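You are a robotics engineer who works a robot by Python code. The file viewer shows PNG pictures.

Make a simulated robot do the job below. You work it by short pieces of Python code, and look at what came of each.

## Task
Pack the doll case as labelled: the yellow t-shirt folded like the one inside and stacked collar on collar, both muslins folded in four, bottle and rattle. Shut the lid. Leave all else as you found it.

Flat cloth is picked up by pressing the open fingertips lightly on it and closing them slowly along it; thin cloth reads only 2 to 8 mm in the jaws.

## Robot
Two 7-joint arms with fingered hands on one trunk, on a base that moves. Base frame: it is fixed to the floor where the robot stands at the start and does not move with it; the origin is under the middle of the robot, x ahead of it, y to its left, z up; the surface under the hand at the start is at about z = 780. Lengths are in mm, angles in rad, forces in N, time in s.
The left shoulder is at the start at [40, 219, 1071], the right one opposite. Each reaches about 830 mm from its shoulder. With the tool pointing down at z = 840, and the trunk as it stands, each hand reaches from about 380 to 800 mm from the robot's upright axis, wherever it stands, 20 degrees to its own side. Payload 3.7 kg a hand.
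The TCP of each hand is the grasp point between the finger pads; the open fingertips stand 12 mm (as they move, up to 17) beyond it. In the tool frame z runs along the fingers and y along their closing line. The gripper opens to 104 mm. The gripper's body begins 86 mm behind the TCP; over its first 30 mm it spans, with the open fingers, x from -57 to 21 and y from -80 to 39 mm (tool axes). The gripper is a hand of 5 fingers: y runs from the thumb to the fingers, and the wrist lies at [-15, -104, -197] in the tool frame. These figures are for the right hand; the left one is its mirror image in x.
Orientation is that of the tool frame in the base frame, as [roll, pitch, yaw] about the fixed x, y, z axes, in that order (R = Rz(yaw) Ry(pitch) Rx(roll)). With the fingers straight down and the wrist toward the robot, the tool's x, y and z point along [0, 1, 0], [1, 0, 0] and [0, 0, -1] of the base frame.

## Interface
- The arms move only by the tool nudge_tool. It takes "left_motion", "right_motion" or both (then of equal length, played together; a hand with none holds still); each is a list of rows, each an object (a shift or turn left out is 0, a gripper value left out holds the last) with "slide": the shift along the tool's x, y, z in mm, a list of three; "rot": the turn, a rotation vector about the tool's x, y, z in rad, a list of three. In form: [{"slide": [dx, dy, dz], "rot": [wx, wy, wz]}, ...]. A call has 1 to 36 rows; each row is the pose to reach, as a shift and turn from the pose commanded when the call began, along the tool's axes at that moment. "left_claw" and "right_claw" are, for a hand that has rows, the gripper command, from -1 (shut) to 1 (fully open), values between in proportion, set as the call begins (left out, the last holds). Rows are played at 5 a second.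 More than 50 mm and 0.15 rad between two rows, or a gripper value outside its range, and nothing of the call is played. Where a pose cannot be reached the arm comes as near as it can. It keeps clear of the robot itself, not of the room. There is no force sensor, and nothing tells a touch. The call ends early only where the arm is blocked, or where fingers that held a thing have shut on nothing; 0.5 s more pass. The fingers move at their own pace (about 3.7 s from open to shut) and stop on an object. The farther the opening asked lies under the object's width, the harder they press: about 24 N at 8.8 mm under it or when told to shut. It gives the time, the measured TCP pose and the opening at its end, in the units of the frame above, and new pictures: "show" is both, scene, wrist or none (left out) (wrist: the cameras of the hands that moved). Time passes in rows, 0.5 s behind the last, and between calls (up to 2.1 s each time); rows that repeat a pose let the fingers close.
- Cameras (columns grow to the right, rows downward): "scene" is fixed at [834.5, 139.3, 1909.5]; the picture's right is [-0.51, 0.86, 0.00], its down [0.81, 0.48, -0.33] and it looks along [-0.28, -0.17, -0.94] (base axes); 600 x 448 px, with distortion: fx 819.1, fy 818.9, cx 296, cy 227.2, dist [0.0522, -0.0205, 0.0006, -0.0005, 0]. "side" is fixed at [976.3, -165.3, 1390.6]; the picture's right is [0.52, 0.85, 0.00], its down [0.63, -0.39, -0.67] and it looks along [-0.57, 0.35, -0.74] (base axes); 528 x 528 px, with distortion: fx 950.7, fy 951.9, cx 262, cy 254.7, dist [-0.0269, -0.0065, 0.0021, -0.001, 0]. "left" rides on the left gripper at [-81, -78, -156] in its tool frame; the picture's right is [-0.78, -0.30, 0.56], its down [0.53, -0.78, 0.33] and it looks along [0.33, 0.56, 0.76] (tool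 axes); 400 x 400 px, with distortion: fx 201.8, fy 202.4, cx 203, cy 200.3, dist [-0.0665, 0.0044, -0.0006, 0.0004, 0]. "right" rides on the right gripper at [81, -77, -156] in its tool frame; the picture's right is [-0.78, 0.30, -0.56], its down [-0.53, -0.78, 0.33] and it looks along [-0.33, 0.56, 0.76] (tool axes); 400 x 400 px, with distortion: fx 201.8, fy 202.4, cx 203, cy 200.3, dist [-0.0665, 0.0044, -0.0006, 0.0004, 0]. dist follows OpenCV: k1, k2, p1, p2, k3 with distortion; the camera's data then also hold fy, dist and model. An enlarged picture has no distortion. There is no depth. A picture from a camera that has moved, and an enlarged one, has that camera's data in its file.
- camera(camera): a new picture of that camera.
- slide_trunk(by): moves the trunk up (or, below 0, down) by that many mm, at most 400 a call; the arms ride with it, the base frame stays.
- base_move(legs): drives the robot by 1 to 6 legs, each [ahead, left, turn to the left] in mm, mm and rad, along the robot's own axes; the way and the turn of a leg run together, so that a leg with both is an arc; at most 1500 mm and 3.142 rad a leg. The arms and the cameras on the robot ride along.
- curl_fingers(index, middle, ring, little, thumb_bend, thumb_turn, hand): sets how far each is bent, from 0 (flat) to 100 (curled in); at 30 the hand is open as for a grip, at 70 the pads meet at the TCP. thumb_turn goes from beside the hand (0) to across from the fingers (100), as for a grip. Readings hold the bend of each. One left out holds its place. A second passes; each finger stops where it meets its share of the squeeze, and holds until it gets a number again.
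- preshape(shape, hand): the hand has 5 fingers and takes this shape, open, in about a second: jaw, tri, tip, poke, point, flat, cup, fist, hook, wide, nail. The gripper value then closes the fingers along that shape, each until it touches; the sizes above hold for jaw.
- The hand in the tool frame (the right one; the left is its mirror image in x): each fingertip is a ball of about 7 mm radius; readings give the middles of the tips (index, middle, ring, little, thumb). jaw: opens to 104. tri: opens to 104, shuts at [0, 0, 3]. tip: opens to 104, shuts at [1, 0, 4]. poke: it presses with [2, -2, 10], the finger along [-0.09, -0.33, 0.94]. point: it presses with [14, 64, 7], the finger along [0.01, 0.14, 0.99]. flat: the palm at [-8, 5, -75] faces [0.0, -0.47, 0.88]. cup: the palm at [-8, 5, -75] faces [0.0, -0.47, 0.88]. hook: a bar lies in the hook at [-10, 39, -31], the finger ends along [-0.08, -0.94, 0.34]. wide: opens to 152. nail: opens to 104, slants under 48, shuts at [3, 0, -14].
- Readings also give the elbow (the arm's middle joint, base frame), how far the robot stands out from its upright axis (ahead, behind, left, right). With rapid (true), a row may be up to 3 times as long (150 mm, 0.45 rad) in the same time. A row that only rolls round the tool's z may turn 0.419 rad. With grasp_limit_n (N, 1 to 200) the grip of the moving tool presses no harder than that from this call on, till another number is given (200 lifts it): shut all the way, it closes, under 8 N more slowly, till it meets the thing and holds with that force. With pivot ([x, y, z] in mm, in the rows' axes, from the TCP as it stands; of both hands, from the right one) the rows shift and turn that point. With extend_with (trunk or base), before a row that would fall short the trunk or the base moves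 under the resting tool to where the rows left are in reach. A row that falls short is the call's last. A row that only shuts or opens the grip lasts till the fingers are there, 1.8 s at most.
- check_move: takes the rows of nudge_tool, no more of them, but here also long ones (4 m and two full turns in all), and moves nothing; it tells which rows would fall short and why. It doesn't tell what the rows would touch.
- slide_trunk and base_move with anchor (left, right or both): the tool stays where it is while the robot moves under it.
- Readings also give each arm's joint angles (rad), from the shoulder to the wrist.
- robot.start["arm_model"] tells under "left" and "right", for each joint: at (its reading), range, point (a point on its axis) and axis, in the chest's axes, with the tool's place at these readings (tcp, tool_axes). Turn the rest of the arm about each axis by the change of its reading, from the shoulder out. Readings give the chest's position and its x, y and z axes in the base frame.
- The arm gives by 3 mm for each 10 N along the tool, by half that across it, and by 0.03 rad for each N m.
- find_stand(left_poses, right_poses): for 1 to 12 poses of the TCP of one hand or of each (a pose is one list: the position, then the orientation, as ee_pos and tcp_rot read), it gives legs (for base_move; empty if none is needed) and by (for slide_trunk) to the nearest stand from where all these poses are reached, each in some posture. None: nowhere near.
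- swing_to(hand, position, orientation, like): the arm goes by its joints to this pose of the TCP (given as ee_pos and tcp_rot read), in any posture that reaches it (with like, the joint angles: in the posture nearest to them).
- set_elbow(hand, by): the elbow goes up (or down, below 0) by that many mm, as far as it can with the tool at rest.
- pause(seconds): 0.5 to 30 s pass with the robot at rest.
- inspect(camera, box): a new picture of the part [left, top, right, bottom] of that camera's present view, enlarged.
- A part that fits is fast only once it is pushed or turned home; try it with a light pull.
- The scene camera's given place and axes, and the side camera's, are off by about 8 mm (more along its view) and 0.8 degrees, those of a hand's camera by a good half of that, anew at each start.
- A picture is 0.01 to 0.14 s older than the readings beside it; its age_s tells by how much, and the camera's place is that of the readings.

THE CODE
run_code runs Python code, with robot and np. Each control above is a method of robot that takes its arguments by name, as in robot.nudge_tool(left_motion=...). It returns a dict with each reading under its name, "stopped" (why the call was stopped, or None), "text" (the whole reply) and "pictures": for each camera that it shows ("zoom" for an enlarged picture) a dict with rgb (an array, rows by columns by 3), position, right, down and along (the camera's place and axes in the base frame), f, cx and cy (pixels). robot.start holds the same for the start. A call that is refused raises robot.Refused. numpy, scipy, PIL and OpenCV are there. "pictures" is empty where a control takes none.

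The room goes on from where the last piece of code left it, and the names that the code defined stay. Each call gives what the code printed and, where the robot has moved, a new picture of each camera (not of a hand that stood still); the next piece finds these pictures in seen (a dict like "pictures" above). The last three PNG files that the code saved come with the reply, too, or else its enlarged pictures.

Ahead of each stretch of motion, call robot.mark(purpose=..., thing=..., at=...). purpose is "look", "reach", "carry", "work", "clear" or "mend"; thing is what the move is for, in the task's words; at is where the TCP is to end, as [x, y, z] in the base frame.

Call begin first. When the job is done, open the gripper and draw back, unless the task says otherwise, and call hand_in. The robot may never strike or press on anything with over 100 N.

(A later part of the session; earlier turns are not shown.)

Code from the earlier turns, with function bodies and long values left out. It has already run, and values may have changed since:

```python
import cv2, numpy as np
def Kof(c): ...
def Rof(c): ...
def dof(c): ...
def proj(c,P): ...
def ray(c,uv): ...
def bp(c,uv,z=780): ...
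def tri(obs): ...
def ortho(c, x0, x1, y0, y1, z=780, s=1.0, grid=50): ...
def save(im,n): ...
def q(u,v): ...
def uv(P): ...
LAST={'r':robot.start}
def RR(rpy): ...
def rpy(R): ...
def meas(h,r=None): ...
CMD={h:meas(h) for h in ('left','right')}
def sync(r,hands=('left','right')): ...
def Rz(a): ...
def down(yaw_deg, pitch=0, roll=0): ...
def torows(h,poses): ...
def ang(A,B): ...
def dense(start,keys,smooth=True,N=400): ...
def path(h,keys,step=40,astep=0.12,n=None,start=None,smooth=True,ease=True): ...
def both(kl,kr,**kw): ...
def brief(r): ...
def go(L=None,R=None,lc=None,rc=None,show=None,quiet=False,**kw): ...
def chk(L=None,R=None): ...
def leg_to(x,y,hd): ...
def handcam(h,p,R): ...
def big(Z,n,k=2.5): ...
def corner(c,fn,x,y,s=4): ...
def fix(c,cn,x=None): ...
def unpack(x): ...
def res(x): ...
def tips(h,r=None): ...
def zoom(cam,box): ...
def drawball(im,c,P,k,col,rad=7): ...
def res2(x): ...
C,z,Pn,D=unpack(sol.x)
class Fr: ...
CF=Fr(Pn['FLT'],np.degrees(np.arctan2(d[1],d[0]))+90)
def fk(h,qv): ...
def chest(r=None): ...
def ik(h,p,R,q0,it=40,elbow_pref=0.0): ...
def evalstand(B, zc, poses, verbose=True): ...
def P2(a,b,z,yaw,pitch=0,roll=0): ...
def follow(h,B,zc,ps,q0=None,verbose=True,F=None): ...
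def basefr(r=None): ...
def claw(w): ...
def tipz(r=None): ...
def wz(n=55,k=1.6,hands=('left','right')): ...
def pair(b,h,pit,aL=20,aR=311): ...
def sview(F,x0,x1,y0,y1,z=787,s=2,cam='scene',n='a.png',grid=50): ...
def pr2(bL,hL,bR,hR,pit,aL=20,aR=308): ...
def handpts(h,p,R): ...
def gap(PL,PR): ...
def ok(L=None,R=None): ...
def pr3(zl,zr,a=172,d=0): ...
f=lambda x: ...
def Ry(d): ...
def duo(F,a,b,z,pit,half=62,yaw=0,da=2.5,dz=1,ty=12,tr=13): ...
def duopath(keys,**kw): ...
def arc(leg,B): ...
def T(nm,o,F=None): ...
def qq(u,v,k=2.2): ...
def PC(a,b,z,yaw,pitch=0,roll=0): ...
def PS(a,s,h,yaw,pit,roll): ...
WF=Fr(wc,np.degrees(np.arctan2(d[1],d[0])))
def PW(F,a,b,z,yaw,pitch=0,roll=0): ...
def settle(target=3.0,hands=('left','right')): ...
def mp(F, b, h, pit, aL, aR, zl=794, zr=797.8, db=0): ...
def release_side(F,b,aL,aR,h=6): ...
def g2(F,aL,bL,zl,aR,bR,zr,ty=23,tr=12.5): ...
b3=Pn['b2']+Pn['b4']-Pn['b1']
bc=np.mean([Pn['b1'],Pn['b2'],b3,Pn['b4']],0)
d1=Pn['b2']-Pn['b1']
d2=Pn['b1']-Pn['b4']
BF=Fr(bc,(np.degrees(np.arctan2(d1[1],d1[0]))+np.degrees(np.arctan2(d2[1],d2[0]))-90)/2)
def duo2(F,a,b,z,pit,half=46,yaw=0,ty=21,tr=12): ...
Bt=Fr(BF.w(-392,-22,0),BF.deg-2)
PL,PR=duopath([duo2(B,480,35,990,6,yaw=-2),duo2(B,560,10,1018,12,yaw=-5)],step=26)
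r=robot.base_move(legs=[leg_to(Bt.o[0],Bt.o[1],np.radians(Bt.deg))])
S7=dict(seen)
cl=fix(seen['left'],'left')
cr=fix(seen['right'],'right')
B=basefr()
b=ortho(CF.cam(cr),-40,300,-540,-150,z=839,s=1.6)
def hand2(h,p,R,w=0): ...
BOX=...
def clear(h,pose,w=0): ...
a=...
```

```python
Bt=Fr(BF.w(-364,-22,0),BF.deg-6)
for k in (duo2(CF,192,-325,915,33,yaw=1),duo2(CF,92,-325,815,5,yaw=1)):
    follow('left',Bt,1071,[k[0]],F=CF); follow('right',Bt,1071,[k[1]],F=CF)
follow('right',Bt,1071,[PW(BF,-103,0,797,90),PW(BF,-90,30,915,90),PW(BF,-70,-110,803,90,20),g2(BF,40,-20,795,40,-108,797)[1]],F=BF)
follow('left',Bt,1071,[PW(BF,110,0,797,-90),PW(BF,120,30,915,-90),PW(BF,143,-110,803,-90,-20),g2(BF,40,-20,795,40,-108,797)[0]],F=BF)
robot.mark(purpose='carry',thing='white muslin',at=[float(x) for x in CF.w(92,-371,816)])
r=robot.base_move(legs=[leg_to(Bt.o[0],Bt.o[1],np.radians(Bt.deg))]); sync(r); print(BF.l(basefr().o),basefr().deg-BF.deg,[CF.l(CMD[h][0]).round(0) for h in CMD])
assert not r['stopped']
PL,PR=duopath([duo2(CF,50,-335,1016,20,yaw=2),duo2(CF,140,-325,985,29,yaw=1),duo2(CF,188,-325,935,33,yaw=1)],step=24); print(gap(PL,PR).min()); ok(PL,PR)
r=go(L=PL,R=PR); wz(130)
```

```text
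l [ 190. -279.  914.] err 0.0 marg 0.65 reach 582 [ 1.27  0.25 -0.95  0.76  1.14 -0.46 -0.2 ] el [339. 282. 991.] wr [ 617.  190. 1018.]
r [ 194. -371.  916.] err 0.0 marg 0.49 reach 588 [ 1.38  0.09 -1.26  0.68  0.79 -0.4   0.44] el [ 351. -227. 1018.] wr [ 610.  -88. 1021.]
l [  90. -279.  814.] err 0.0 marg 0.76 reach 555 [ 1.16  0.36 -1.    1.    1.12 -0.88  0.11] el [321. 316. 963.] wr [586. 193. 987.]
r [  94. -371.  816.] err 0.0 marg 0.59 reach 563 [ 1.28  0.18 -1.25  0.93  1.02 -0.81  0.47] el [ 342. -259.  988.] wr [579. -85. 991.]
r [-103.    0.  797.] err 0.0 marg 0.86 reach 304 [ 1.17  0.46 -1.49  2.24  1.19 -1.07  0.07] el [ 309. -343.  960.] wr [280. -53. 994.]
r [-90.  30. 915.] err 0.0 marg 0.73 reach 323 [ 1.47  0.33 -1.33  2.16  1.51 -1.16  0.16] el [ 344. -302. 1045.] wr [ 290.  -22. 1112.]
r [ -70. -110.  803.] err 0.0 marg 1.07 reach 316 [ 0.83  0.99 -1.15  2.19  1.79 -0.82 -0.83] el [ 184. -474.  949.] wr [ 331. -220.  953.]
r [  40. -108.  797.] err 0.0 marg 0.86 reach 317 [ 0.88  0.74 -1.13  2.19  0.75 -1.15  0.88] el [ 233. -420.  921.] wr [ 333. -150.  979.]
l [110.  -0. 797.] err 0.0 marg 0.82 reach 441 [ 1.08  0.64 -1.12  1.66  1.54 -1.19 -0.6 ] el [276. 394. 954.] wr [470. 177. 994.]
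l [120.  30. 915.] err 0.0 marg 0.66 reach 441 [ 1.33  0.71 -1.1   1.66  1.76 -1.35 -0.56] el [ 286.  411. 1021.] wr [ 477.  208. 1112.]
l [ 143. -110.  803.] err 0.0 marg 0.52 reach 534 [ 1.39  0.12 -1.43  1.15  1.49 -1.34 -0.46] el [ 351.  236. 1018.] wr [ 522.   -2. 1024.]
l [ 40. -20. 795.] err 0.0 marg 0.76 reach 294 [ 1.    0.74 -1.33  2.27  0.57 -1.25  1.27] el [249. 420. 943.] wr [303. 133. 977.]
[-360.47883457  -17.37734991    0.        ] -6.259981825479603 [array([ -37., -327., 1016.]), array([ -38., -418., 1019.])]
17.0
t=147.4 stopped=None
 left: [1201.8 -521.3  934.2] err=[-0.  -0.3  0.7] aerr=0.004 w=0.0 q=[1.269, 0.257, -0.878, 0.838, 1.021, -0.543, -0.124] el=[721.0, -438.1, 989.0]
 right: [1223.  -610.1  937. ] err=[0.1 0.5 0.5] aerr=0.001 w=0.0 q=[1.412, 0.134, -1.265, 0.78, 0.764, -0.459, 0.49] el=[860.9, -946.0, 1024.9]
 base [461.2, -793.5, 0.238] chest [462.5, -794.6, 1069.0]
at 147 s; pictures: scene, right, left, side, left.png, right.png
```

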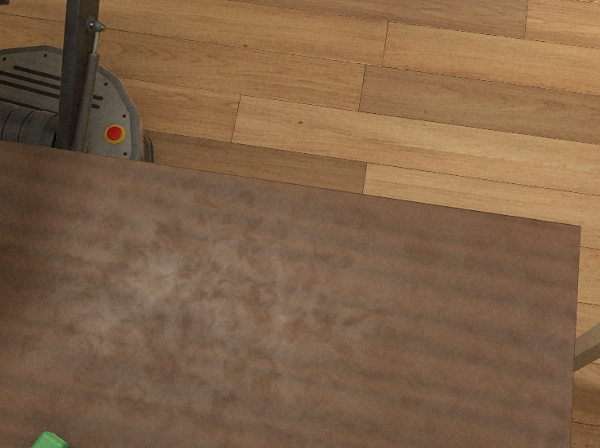

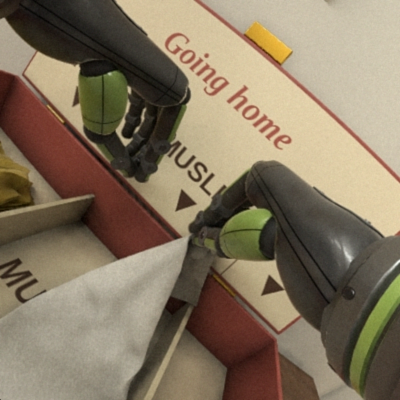

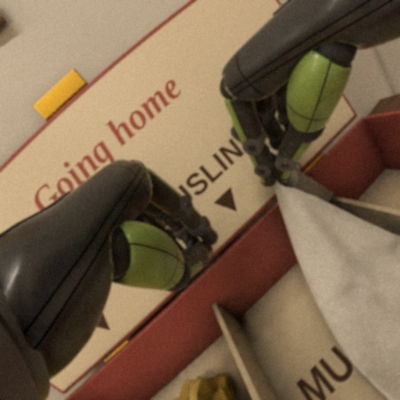

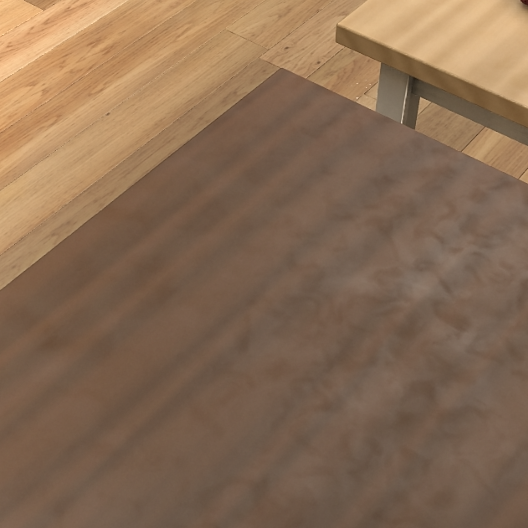

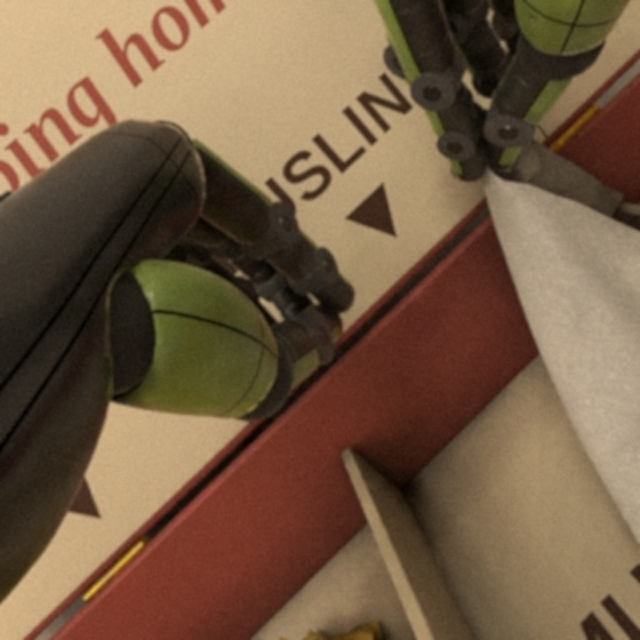

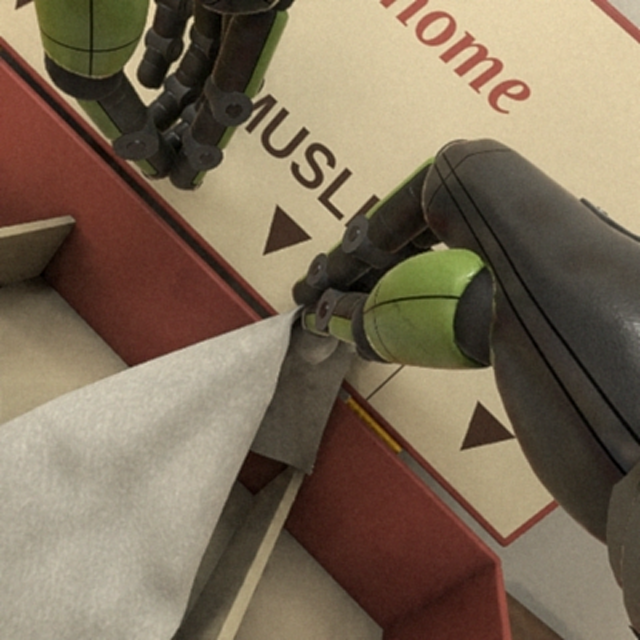

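```python
big(zoom('right',[0,180,220,400]),'a.png',2); big(zoom('left',[200,160,400,400]),'b.png',2)
print(LAST['r']['left_fingertips'],LAST['r']['right_fingertips'],LAST['r']['left_bend'],LAST['r']['right_bend'])
```

```text
[[-7.1, 1.3, 4.4], [10.6, 2.8, 3.9], [27.9, 4.2, -0.2], [42.3, 5.6, -13.3], [2.0, -6.1, 1.3]] [[7.5, 6.1, 4.8], [-10.9, 8.1, 2.3], [-25.9, -3.2, -1.2], [-42.4, 2.1, -12.5], [-0.9, -1.0, 3.1]] [71.0, 71.0, 71.0, 71.0, 68.0, 100.0] [66.0, 70.0, 73.0, 72.0, 70.0, 100.0]
at 147 s; pictures: a.png, b.png
```

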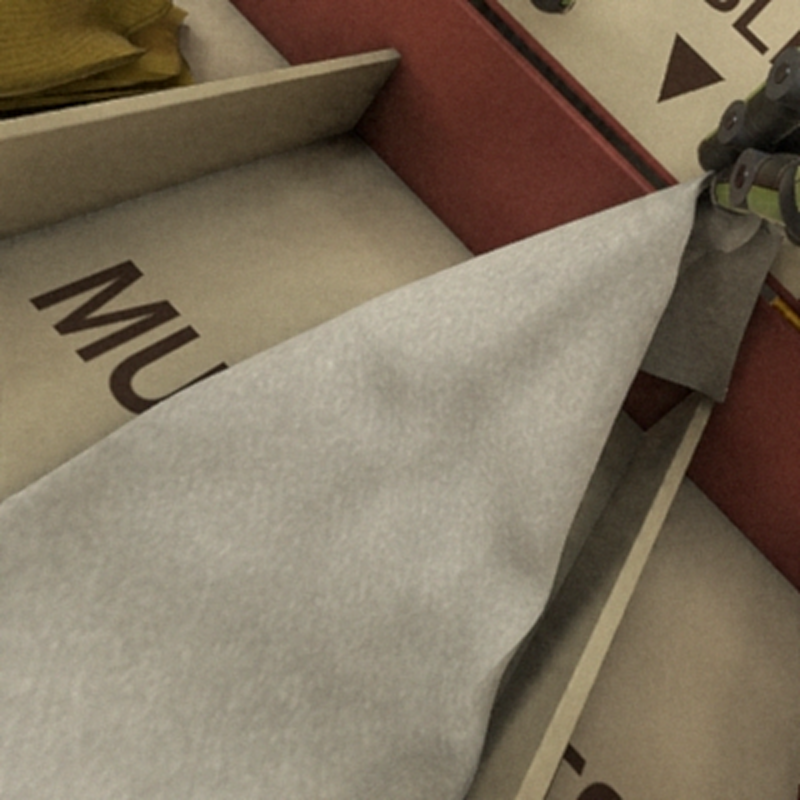

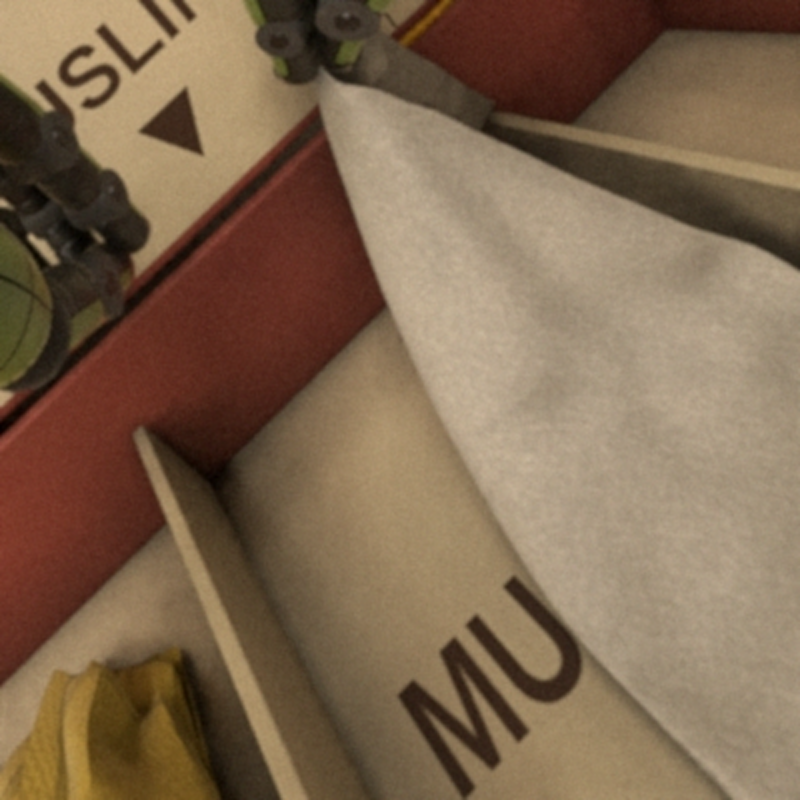

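```python
B=basefr()
def elb(L,B): return [uv(B.w(*(l[2][3]+[3,0,0]))).tolist() for l in L]
psR=[PC(90,-385,1060,30,25,8),PC(-10,-420,1135,45,15,3),PW(BF,-40,-280,1080,88,3,0),PW(BF,-70,-285,1030,90),PW(BF,140,-285,812,90),PW(BF,135,-305,915,90),PW(BF,135,-175,803,90,-20),g2(BF,30,-180,795,30,-262,797)[1]]
L=follow('right',B,1069,psR,F=BF); print(elb(L,B))
psL=[PC(60,-230,1000,-25,20,-8),PW(BF,-20,-20,930,-50,5,-5),PW(BF,-80,-285,795,-90),PW(BF,-80,-305,915,-90),PW(BF,-80,-175,803,-90,20),g2(BF,30,-180,795,30,-262,797)[0]]
L=follow('left',B,1069,psL,F=BF)
cl6=fix(S7['left'],'left'); cr6=fix(S7['right'],'right')
print('table right edge',[uv(bp(cr6,p,783)) for p in ((317,345),(316,395))])
```

```text
r [ 317. -103. 1060.] err 0.0 marg 0.75 reach 527 [ 1.57  0.35 -1.13  1.2   1.17 -0.91  0.38] el [ 342. -312. 1078.] wr [ 543. -130. 1191.]
r [ 213. -122. 1135.] err 0.0 marg 0.75 reach 504 [ 1.76  0.46 -1.09  1.34  1.51 -1.26  0.19] el [ 323. -346. 1134.] wr [ 484. -163. 1297.]
r [ -40. -280. 1080.] err 0.0 marg 0.33 reach 405 [ 1.65  1.1  -0.96  1.83  2.31 -1.68 -0.64] el [ 195. -495. 1093.] wr [ 368. -339. 1272.]
r [ -70. -285. 1030.] err 0.0 marg 0.40 reach 361 [ 1.57  1.24 -1.01  2.01  2.3  -1.61 -0.71] el [ 159. -513. 1081.] wr [ 341. -337. 1227.]
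r [ 140. -285.  812.] err 0.0 marg 0.56 reach 524 [ 1.23  0.73 -1.16  1.21  1.89 -1.44 -1.27] el [ 276. -417.  994.] wr [ 550. -314. 1009.]
r [ 135. -305.  915.] err 0.0 marg 0.41 reach 524 [ 1.43  0.77 -1.17  1.22  1.98 -1.6  -1.19] el [ 277. -427. 1044.] wr [ 547. -334. 1112.]
r [ 135. -175.  803.] err 0.0 marg 0.62 reach 497 [ 1.39  0.47 -1.43  1.38  1.62 -1.39 -0.81] el [ 325. -347. 1021.] wr [ 525. -132. 1024.]
r [  30. -262.  797.] err 0.0 marg 1.26 reach 325 [ 0.94  1.27 -1.19  2.15  1.21 -0.74  0.46] el [ 133. -517. 1010.] wr [ 338. -308.  979.]
[[438.0, -1263.0], [414.0, -1294.0], [266.0, -1425.0], [228.0, -1438.0], [357.0, -1358.0], [358.0, -1369.0], [416.0, -1296.0], [203.0, -1438.0]]
l [ 311.   55. 1000.] err 0.0 marg 0.94 reach 500 [ 1.31  0.6  -0.84  1.36  1.23 -1.07  0.12] el [ 303.  386. 1012.] wr [ 531.  259. 1146.]
l [-20. -20. 930.] err 0.0 marg 0.70 reach 249 [ 1.4   0.76 -1.19  2.44  1.17 -1.31  0.93] el [ 279.  424. 1037.] wr [ 271.  141. 1115.]
l [ -80. -285.  795.] err 0.0 marg 0.28 reach 448 [ 1.25 -0.12 -1.53  1.63  1.07 -1.04  0.31] el [335. 162. 972.] wr [ 309. -130.  992.]
l [ -80. -305.  915.] err 0.0 marg 0.21 reach 461 [ 1.57 -0.19 -1.43  1.57  1.37 -1.1   0.33] el [ 346.  139. 1071.] wr [ 311. -150. 1112.]
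l [ -80. -175.  803.] err 0.0 marg 0.83 reach 330 [ 1.08  0.43 -1.51  2.13  0.84 -0.71  0.32] el [300. 333. 931.] wr [290.  40. 953.]
l [  30. -180.  795.] err 0.0 marg 0.53 reach 378 [ 0.98  0.17 -1.33  1.94  0.42 -1.48  1.32] el [304. 252. 898.] wr [307. -30. 977.]
table right edge [array([  829., -1448.]), array([  714., -1439.])]
at 147 s; pictures: none, as the robot has not moved
```

```python
kr=[PC(130,-372,1020,24,30,10),PC(40,-380,1120,30,22,6),PC(-40,-400,1135,45,14,3),PW(B,430,-50,1095,80,4,0)]
kl=[PC(130,-225,985,-22,26,-10),PC(20,-170,1010,-35,15,-8),PW(B,400,230,960,-60,3,-3)]
PL,PR=both(kl,kr,step=26,astep=0.11); print(len(PL),gap(PL,PR)); ok(PL,PR)
robot.mark(purpose='mend',thing='white muslin',at=[float(x) for x in WF.w(140,10,812)])
r=go(L=PL,R=PR,lc=claw(50))
big(zoom('right',[60,120,300,360]),'a.png',1.6)
```

```text
20 [ 30.  55.  80. 106. 118. 129. 141. 154. 166. 176. 186. 196. 207. 215.
 223. 229. 233. 236. 235. 233.]
t=152.5 stopped=None
 left: [ 795.7 -475.6  960.6] err=[0.  0.1 0.6] aerr=0.005 w=50.2 q=[1.07, 1.178, -0.67, 2.023, 1.813, -1.37, -0.239] el=[495.9, -264.1, 1020.1]
 right: [ 889.9 -739.9 1095.2] err=[-1.   0.8  0.2] aerr=0.005 w=0.0 q=[1.66, 0.56, -0.951, 1.656, 1.868, -1.522, -0.173] el=[855.0, -1083.0, 1106.1]
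 base [461.2, -793.5, 0.238] chest [460.5, -794.4, 1069.0]
at 153 s; pictures: scene, right, left, side, a.png
```

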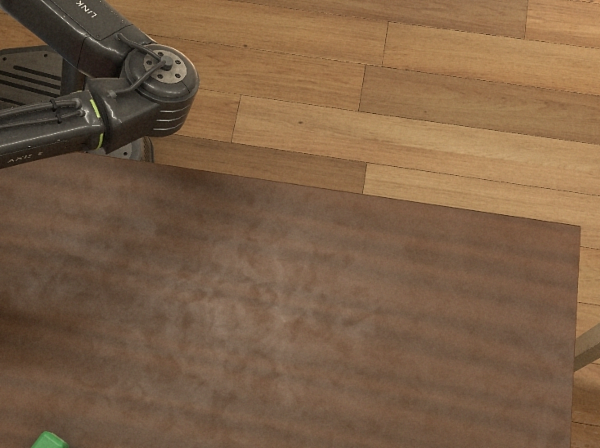

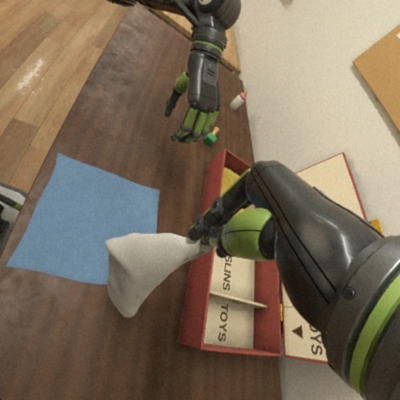

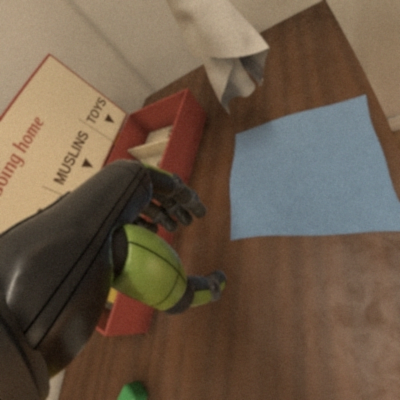

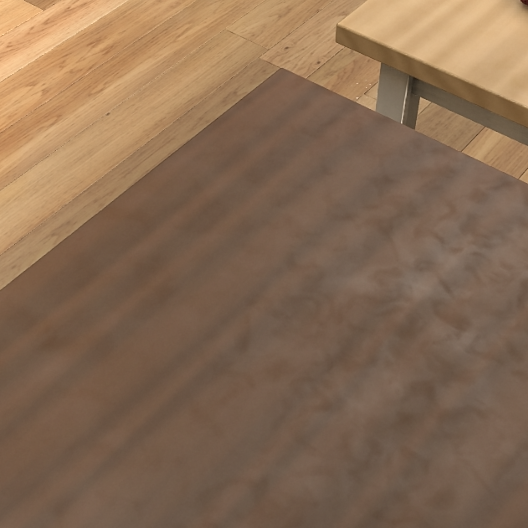

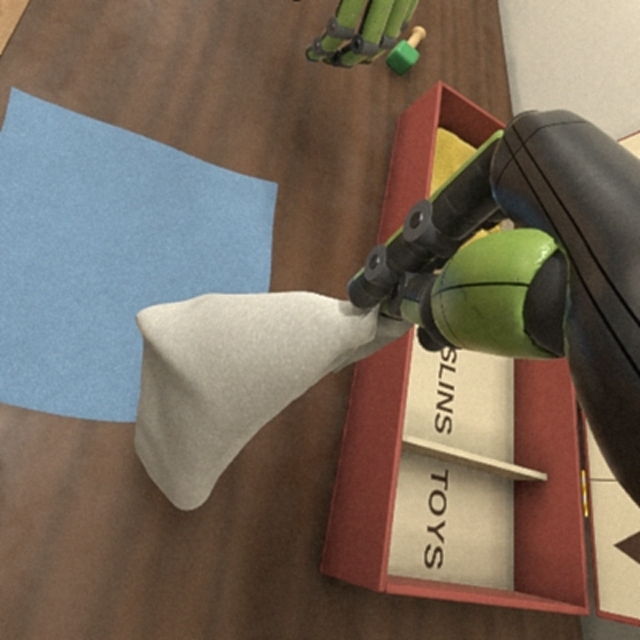

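```python
big(zoom('left',[160,0,290,130]),'a.png',1.8)
Bt=Fr(WF.w(-385,5,0),WF.deg+2)
r=robot.base_move(legs=[leg_to(Bt.o[0],Bt.o[1],np.radians(Bt.deg))]); sync(r); brief(r); print(WF.l(basefr().o),basefr().deg-WF.deg,[WF.l(CMD[h][0]).round(0) for h in CMD])
big(zoom('left',[160,0,290,130]),'b.png',1.8)
```

```text
t=156.8 stopped=None
 left: [ 613.  -147.5  959.7] err=[0. 0. 0.] aerr=0.000 w=50.2 q=[1.068, 1.178, -0.67, 2.025, 1.812, -1.368, -0.239] el=[288.1, 21.9, 1019.9]
 right: [ 741.2 -396.8 1094.5] err=[0. 0. 0.] aerr=0.000 w=0.0 q=[1.658, 0.56, -0.953, 1.658, 1.866, -1.52, -0.171] el=[753.1, -742.0, 1106.0]
 base [323.9, -509.7, 0.377] chest [323.2, -508.4, 1069.1]
[-387.00457278    5.8195122     0.        ] 2.2796110314022364 [array([  6., 252., 960.]), array([  44.,  -26., 1094.])]
at 158 s; pictures: scene, right, left, side, a.png, b.png
```

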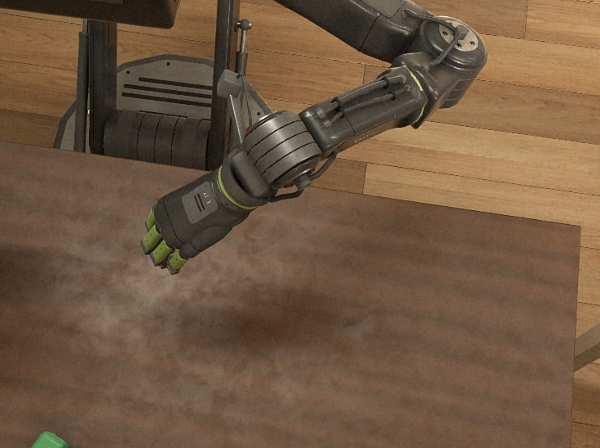

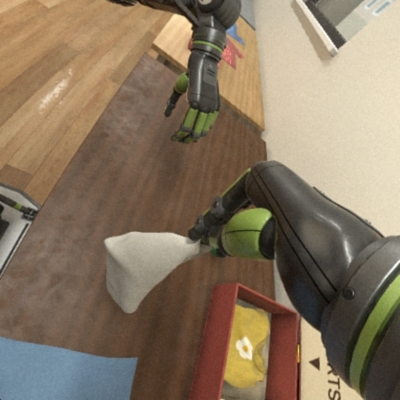

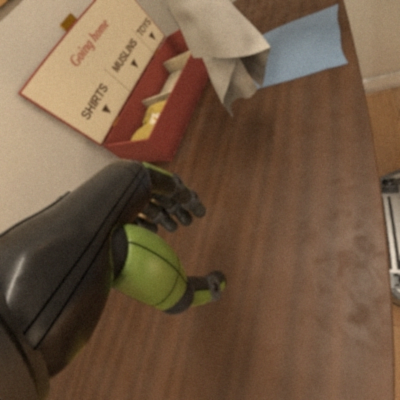

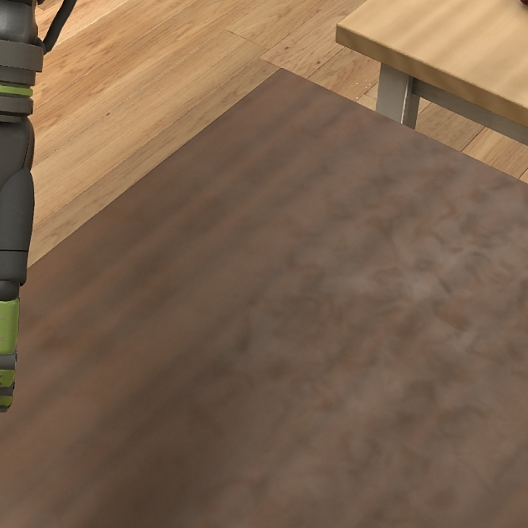

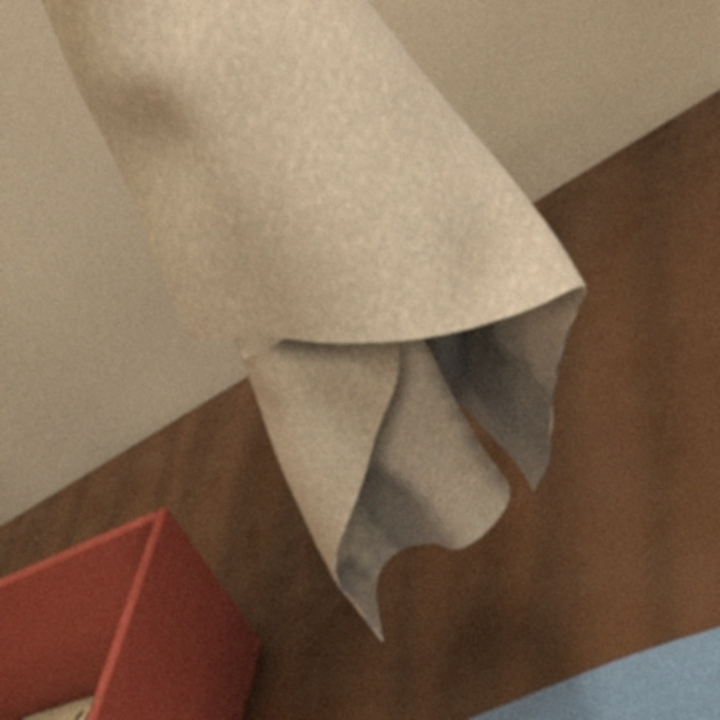

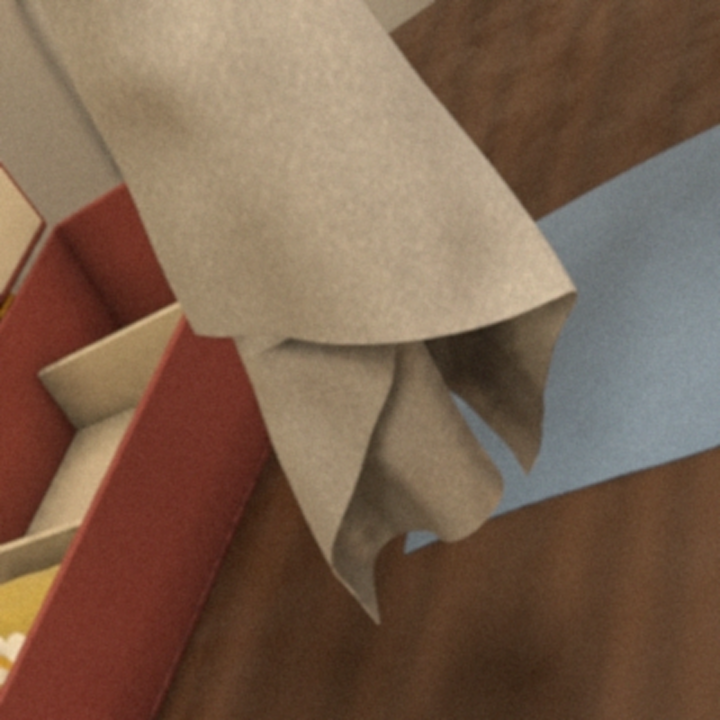

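```python
c=WF.cam(fix(seen['left'],'left')); P0=WF.l(meas('right')[0])
for px in ((255.7,85.2),(228.2,112.3)):
    d=ray(c,px); o=c['position']; print([( (o+d*t).round(0).tolist(), round(np.linalg.norm(o+d*t-P0))) for t in (400,440,480)])
kr=[PW(WF,25,70,1090,82,4),PW(WF,20,112,1062,82,4),PW(WF,20,85,1025,82,6),PW(WF,20,0,935,82,12),PW(WF,20,-85,848,82,18),PW(WF,20,-125,815,82,20),PW(WF,20,-140,810,82,20)]
PR=path('right',kr,step=20); print(len(PR),gap([CMD['left']]*len(PR),PR).min()); ok(R=PR)
r=go(R=PR)
a=sview(WF,-160,200,-160,220,z=785,s=1.7,cam='left',n=None); b=sview(WF,-160,200,-160,220,z=786,s=1.7,cam='scene',n=None); save(np.hstack([a,b]),'a.png')
```

```text
[([17.0, -36.0, 886.0], 210), ([28.0, -68.0, 864.0], 235), ([39.0, -99.0, 842.0], 263)]
[([70.0, -3.0, 875.0], 222), ([86.0, -32.0, 852.0], 247), ([103.0, -60.0, 829.0], 274)]
27 95.0
t=165.7 stopped=None
 left: [ 613.5 -148.8  960.2] err=[ 0.5 -1.3  0.5] aerr=0.000 w=50.2 q=[1.072, 1.175, -0.67, 2.021, 1.812, -1.372, -0.237] el=[288.9, 22.0, 1019.2]
 right: [ 756.4 -513.7  809.9] err=[ 0.2 -1.1 -0.1] aerr=0.004 w=0.0 q=[0.733, 1.134, -0.908, 1.936, 2.012, -0.874, -0.998] el=[644.2, -921.1, 967.3]
 base [323.9, -509.7, 0.377] chest [323.4, -510.0, 1068.3]
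at 166 s; pictures: scene, right, side, a.png
```

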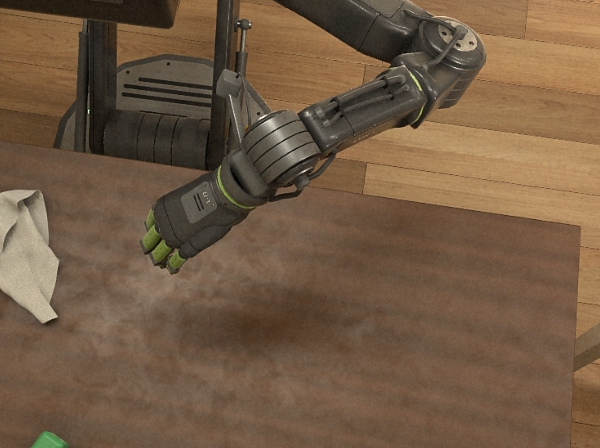

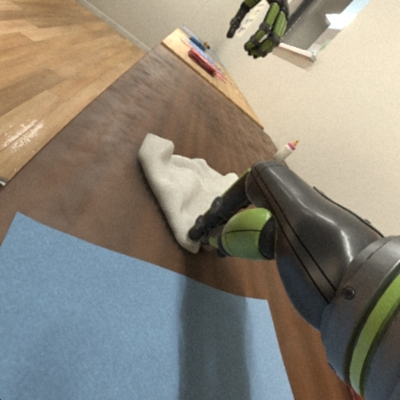

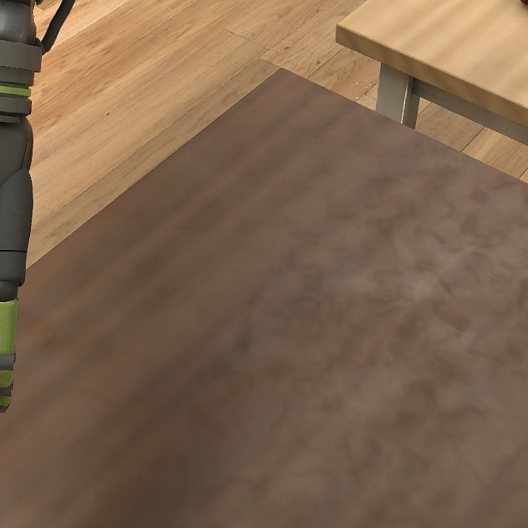

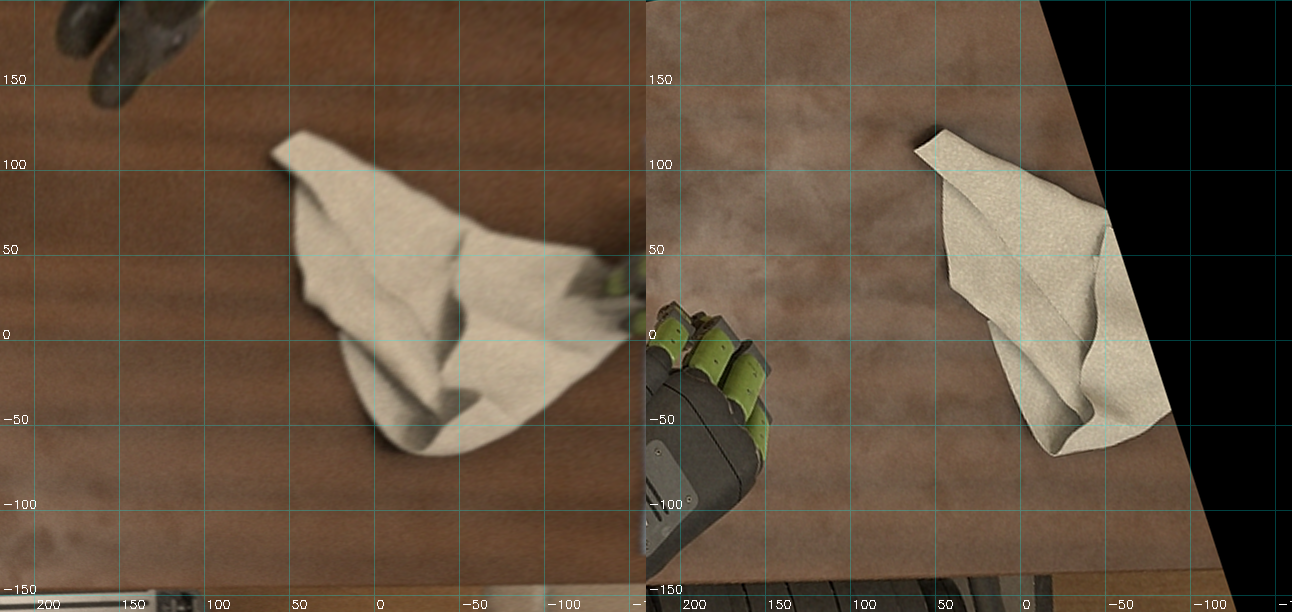

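```python
big(zoom('scene',[0,180,100,330]),'a.png',2)
c=fix(robot.camera(camera='left')['pictures']['left'],'left'); u=proj(c,WF.w(25,-35,790))[0]; print(u)
big(zoom('left',[u[0]-65,u[1]-65,u[0]+65,u[1]+65]),'b.png',2.2)
big(zoom('right',[125,120,255,260]),'c.png',2)
```

```text
[267.59407735 125.05631252]
at 166 s; pictures: a.png, b.png, c.png
```

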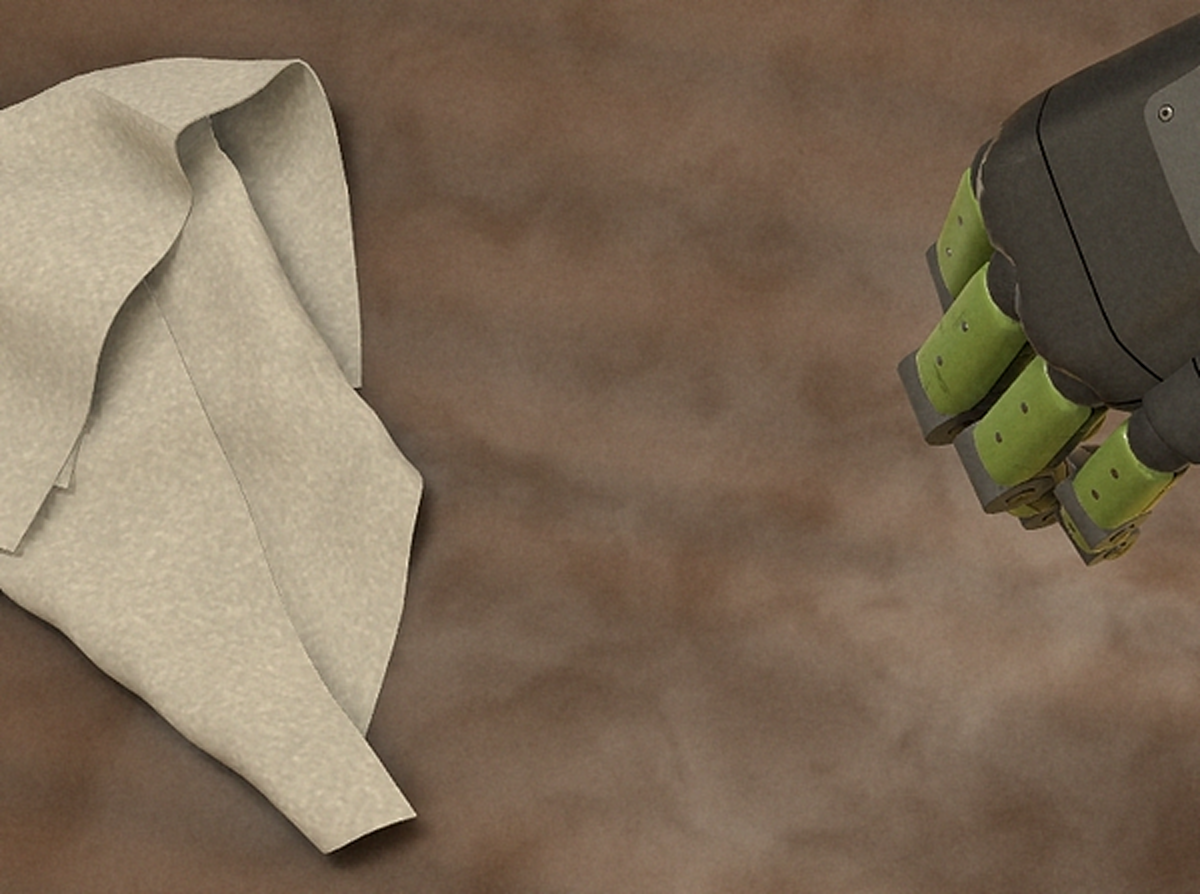

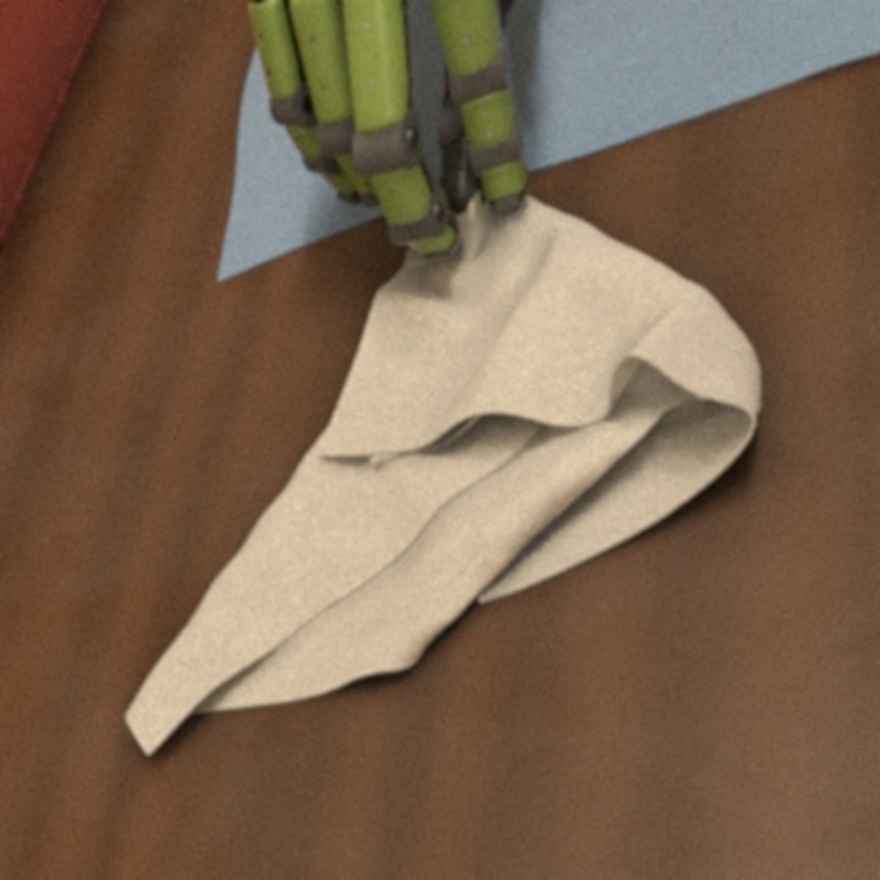

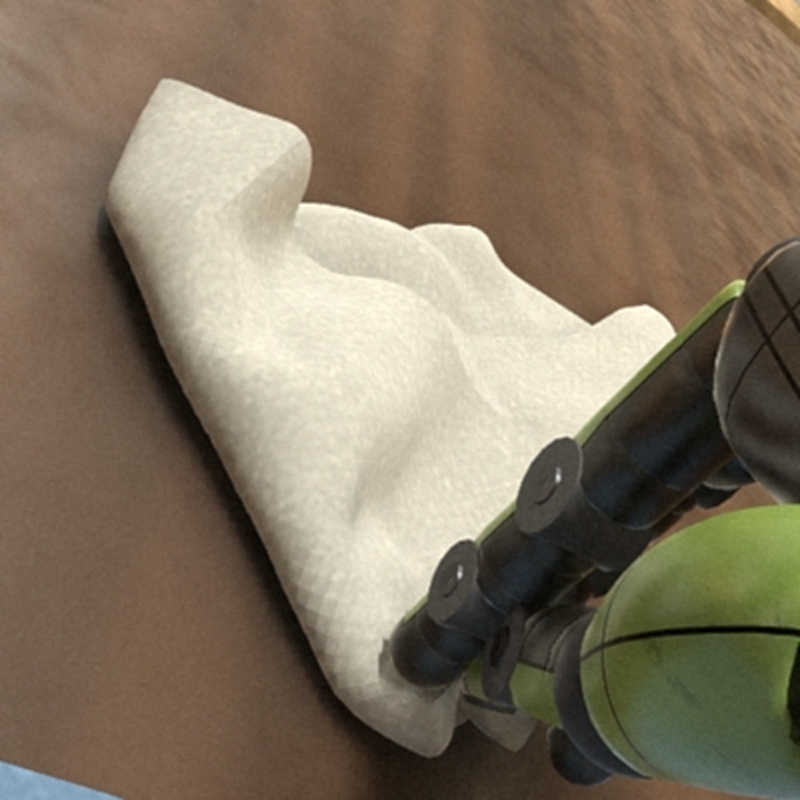

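```python
kr=[PW(WF,20,-141,816,82,20),PW(WF,20,-146,835,80,16),PW(WF,0,-135,890,55,6,4),PW(WF,-5,-110,900,25,3,6)]
kl=[PW(WF,70,110,880,-48,2,-2),PW(WF,108,43,832,-37,0,0)]
PL,PR=both(kl,kr,step=22,astep=0.11); print(len(PL),gap(PL,PR)); ok(PL,PR)
robot.mark(purpose='mend',thing='white muslin',at=[float(x) for x in WF.w(108,43,794)])
r=go(L=PL,R=PR,lc=claw(40),rc=claw(40))
a=sview(WF,-100,180,-140,140,z=790,s=2.2,cam='left',n=None); b=sview(WF,-100,180,-140,140,z=790,s=2.2,cam='right',n=None); save(np.hstack([a,b]),'a.png')
print([WF.l(t).round(0).tolist() for t in tips('left')])
```

```text
14 [339. 316. 292. 268. 246. 226. 208. 193. 179. 166. 156. 131. 103.  89.]
t=169.6 stopped=None
 left: [ 779.3 -310.8  832.3] err=[0.6 0.  0.3] aerr=0.002 w=41.6 q=[1.084, 0.469, -1.082, 1.82, 0.894, -1.325, 0.482] el=[475.0, -77.1, 942.9]
 right: [ 723.3 -493.4  900. ] err=[ 0.6 -0.8  0. ] aerr=0.007 w=39.7 q=[1.131, 1.014, -0.997, 2.449, 1.056, -1.374, 0.976] el=[694.0, -879.0, 1003.0]
 base [323.9, -509.7, 0.377] chest [324.4, -510.4, 1070.2]
[[127.0, 21.0, 828.0], [137.0, 36.0, 828.0], [148.0, 49.0, 832.0], [157.0, 59.0, 845.0], [88.0, 59.0, 830.0]]
at 170 s; pictures: scene, right, left, side, a.png
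```

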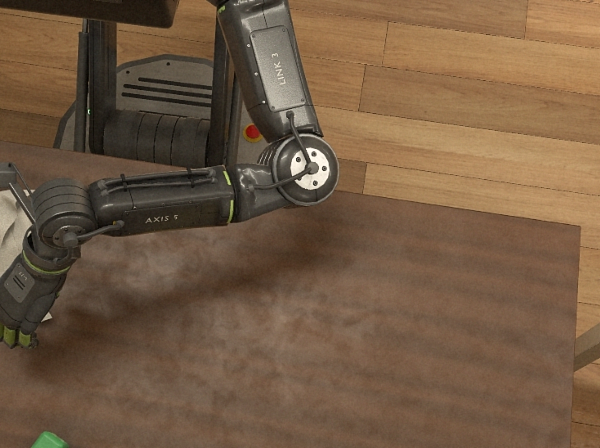

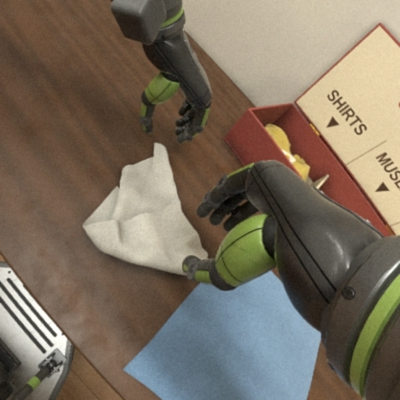

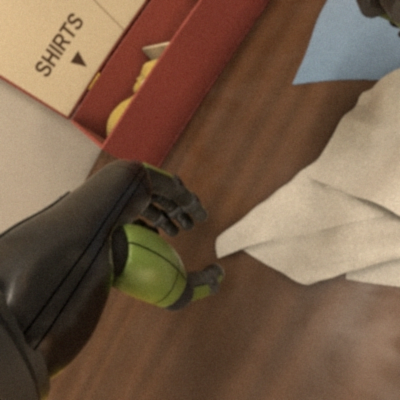

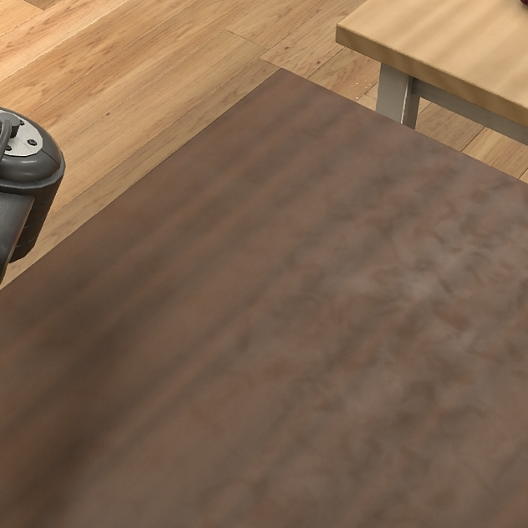

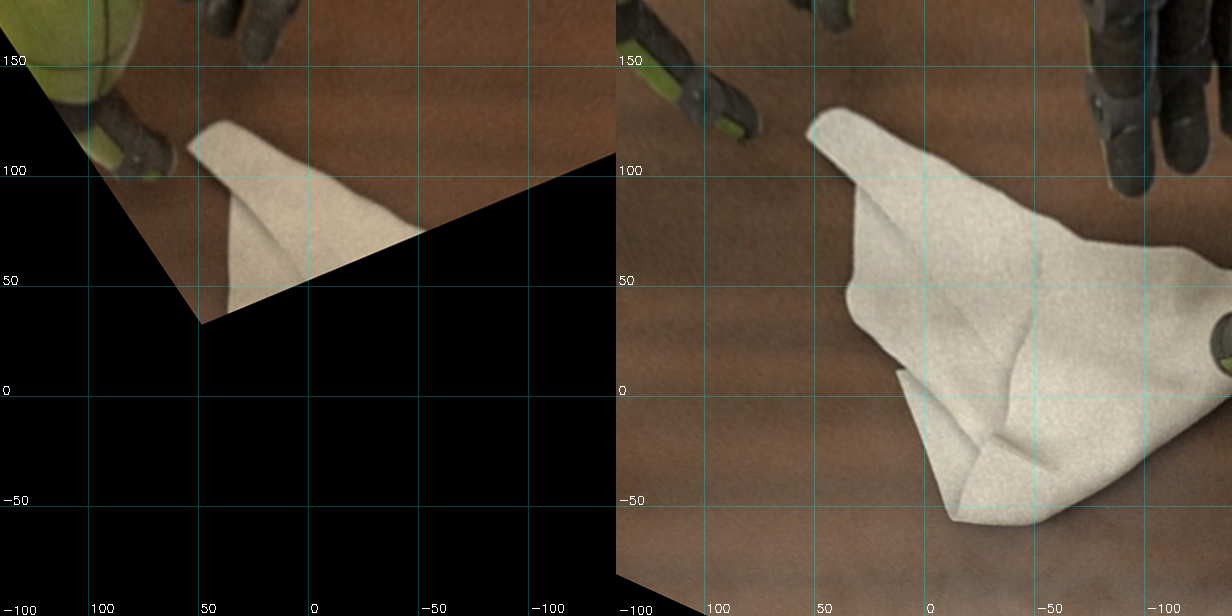

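```python
PL=path('left',[PW(WF,108,37,808,-37),PW(WF,108,36,792,-37)],step=14); r=go(L=PL,quiet=True)
r=go(L=[CMD['left']]*9,lc=-1); tipz(); wz(70,1.4,hands=('left',))
PL=path('left',[PW(WF,108,42,812,-37),PW(WF,104,90,835,-35),PW(WF,85,160,830,-28),PW(WF,65,205,820,-22)],step=18); ok(L=PL)
r=go(L=PL)
a=sview(WF,-140,200,-160,240,z=786,s=1.6,cam='scene',n=None); b=sview(WF,-140,200,-160,240,z=788,s=1.6,cam='right',n=None); save(np.hstack([a,b]),'a.png')
```

```text
t=174.9 stopped=None
 left: [ 781.1 -317.5  793.6] err=[ 0.1 -0.1  1.6] aerr=0.003 w=0.0 q=[1.016, 0.456, -1.119, 1.789, 0.819, -1.255, 0.478] el=[469.1, -83.8, 923.9]
 right: [ 723.2 -493.4  900.2] err=[ 0.5 -0.8  0.2] aerr=0.009 w=39.7 q=[1.131, 1.014, -0.997, 2.447, 1.056, -1.374, 0.976] el=[694.0, -879.0, 1003.0]
 base [323.9, -509.7, 0.377] chest [324.1, -510.5, 1070.2]
  left tips z-7 [783.1 784.4 787.  798.4 783.6] bend [70.0, 72.0, 72.0, 72.0, 70.0, 100.0] tool [[-7.3, 2.7, 3.5], [9.2, -3.0, 2.2], [-0.3, -6.5, 3.0]]
  right tips z-7 [891.2 889.4 891.6 901.9 888.2] bend [54.0, 54.0, 55.0, 54.0, 54.0, 100.0] tool [[6.2, 27.4, 4.3], [-10.9, 27.2, 4.2], [-0.1, -29.1, 3.3]]
t=177.9 stopped=None
 left: [ 684.6 -172.8  820. ] err=[ 0.1 -0.6  0. ] aerr=0.004 w=0.0 q=[0.902, 0.956, -0.944, 2.112, 0.927, -1.253, 0.595] el=[337.0, 0.0, 958.0]
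 right: [ 723.1 -492.5  900.1] err=[0.4 0.1 0.1] aerr=0.009 w=39.7 q=[1.133, 1.012, -0.995, 2.445, 1.059, -1.375, 0.974] el=[694.0, -879.0, 1003.0]
 base [323.9, -509.7, 0.377] chest [323.2, -509.9, 1069.5]
at 178 s; pictures: scene, left, side, left.png, a.png
```

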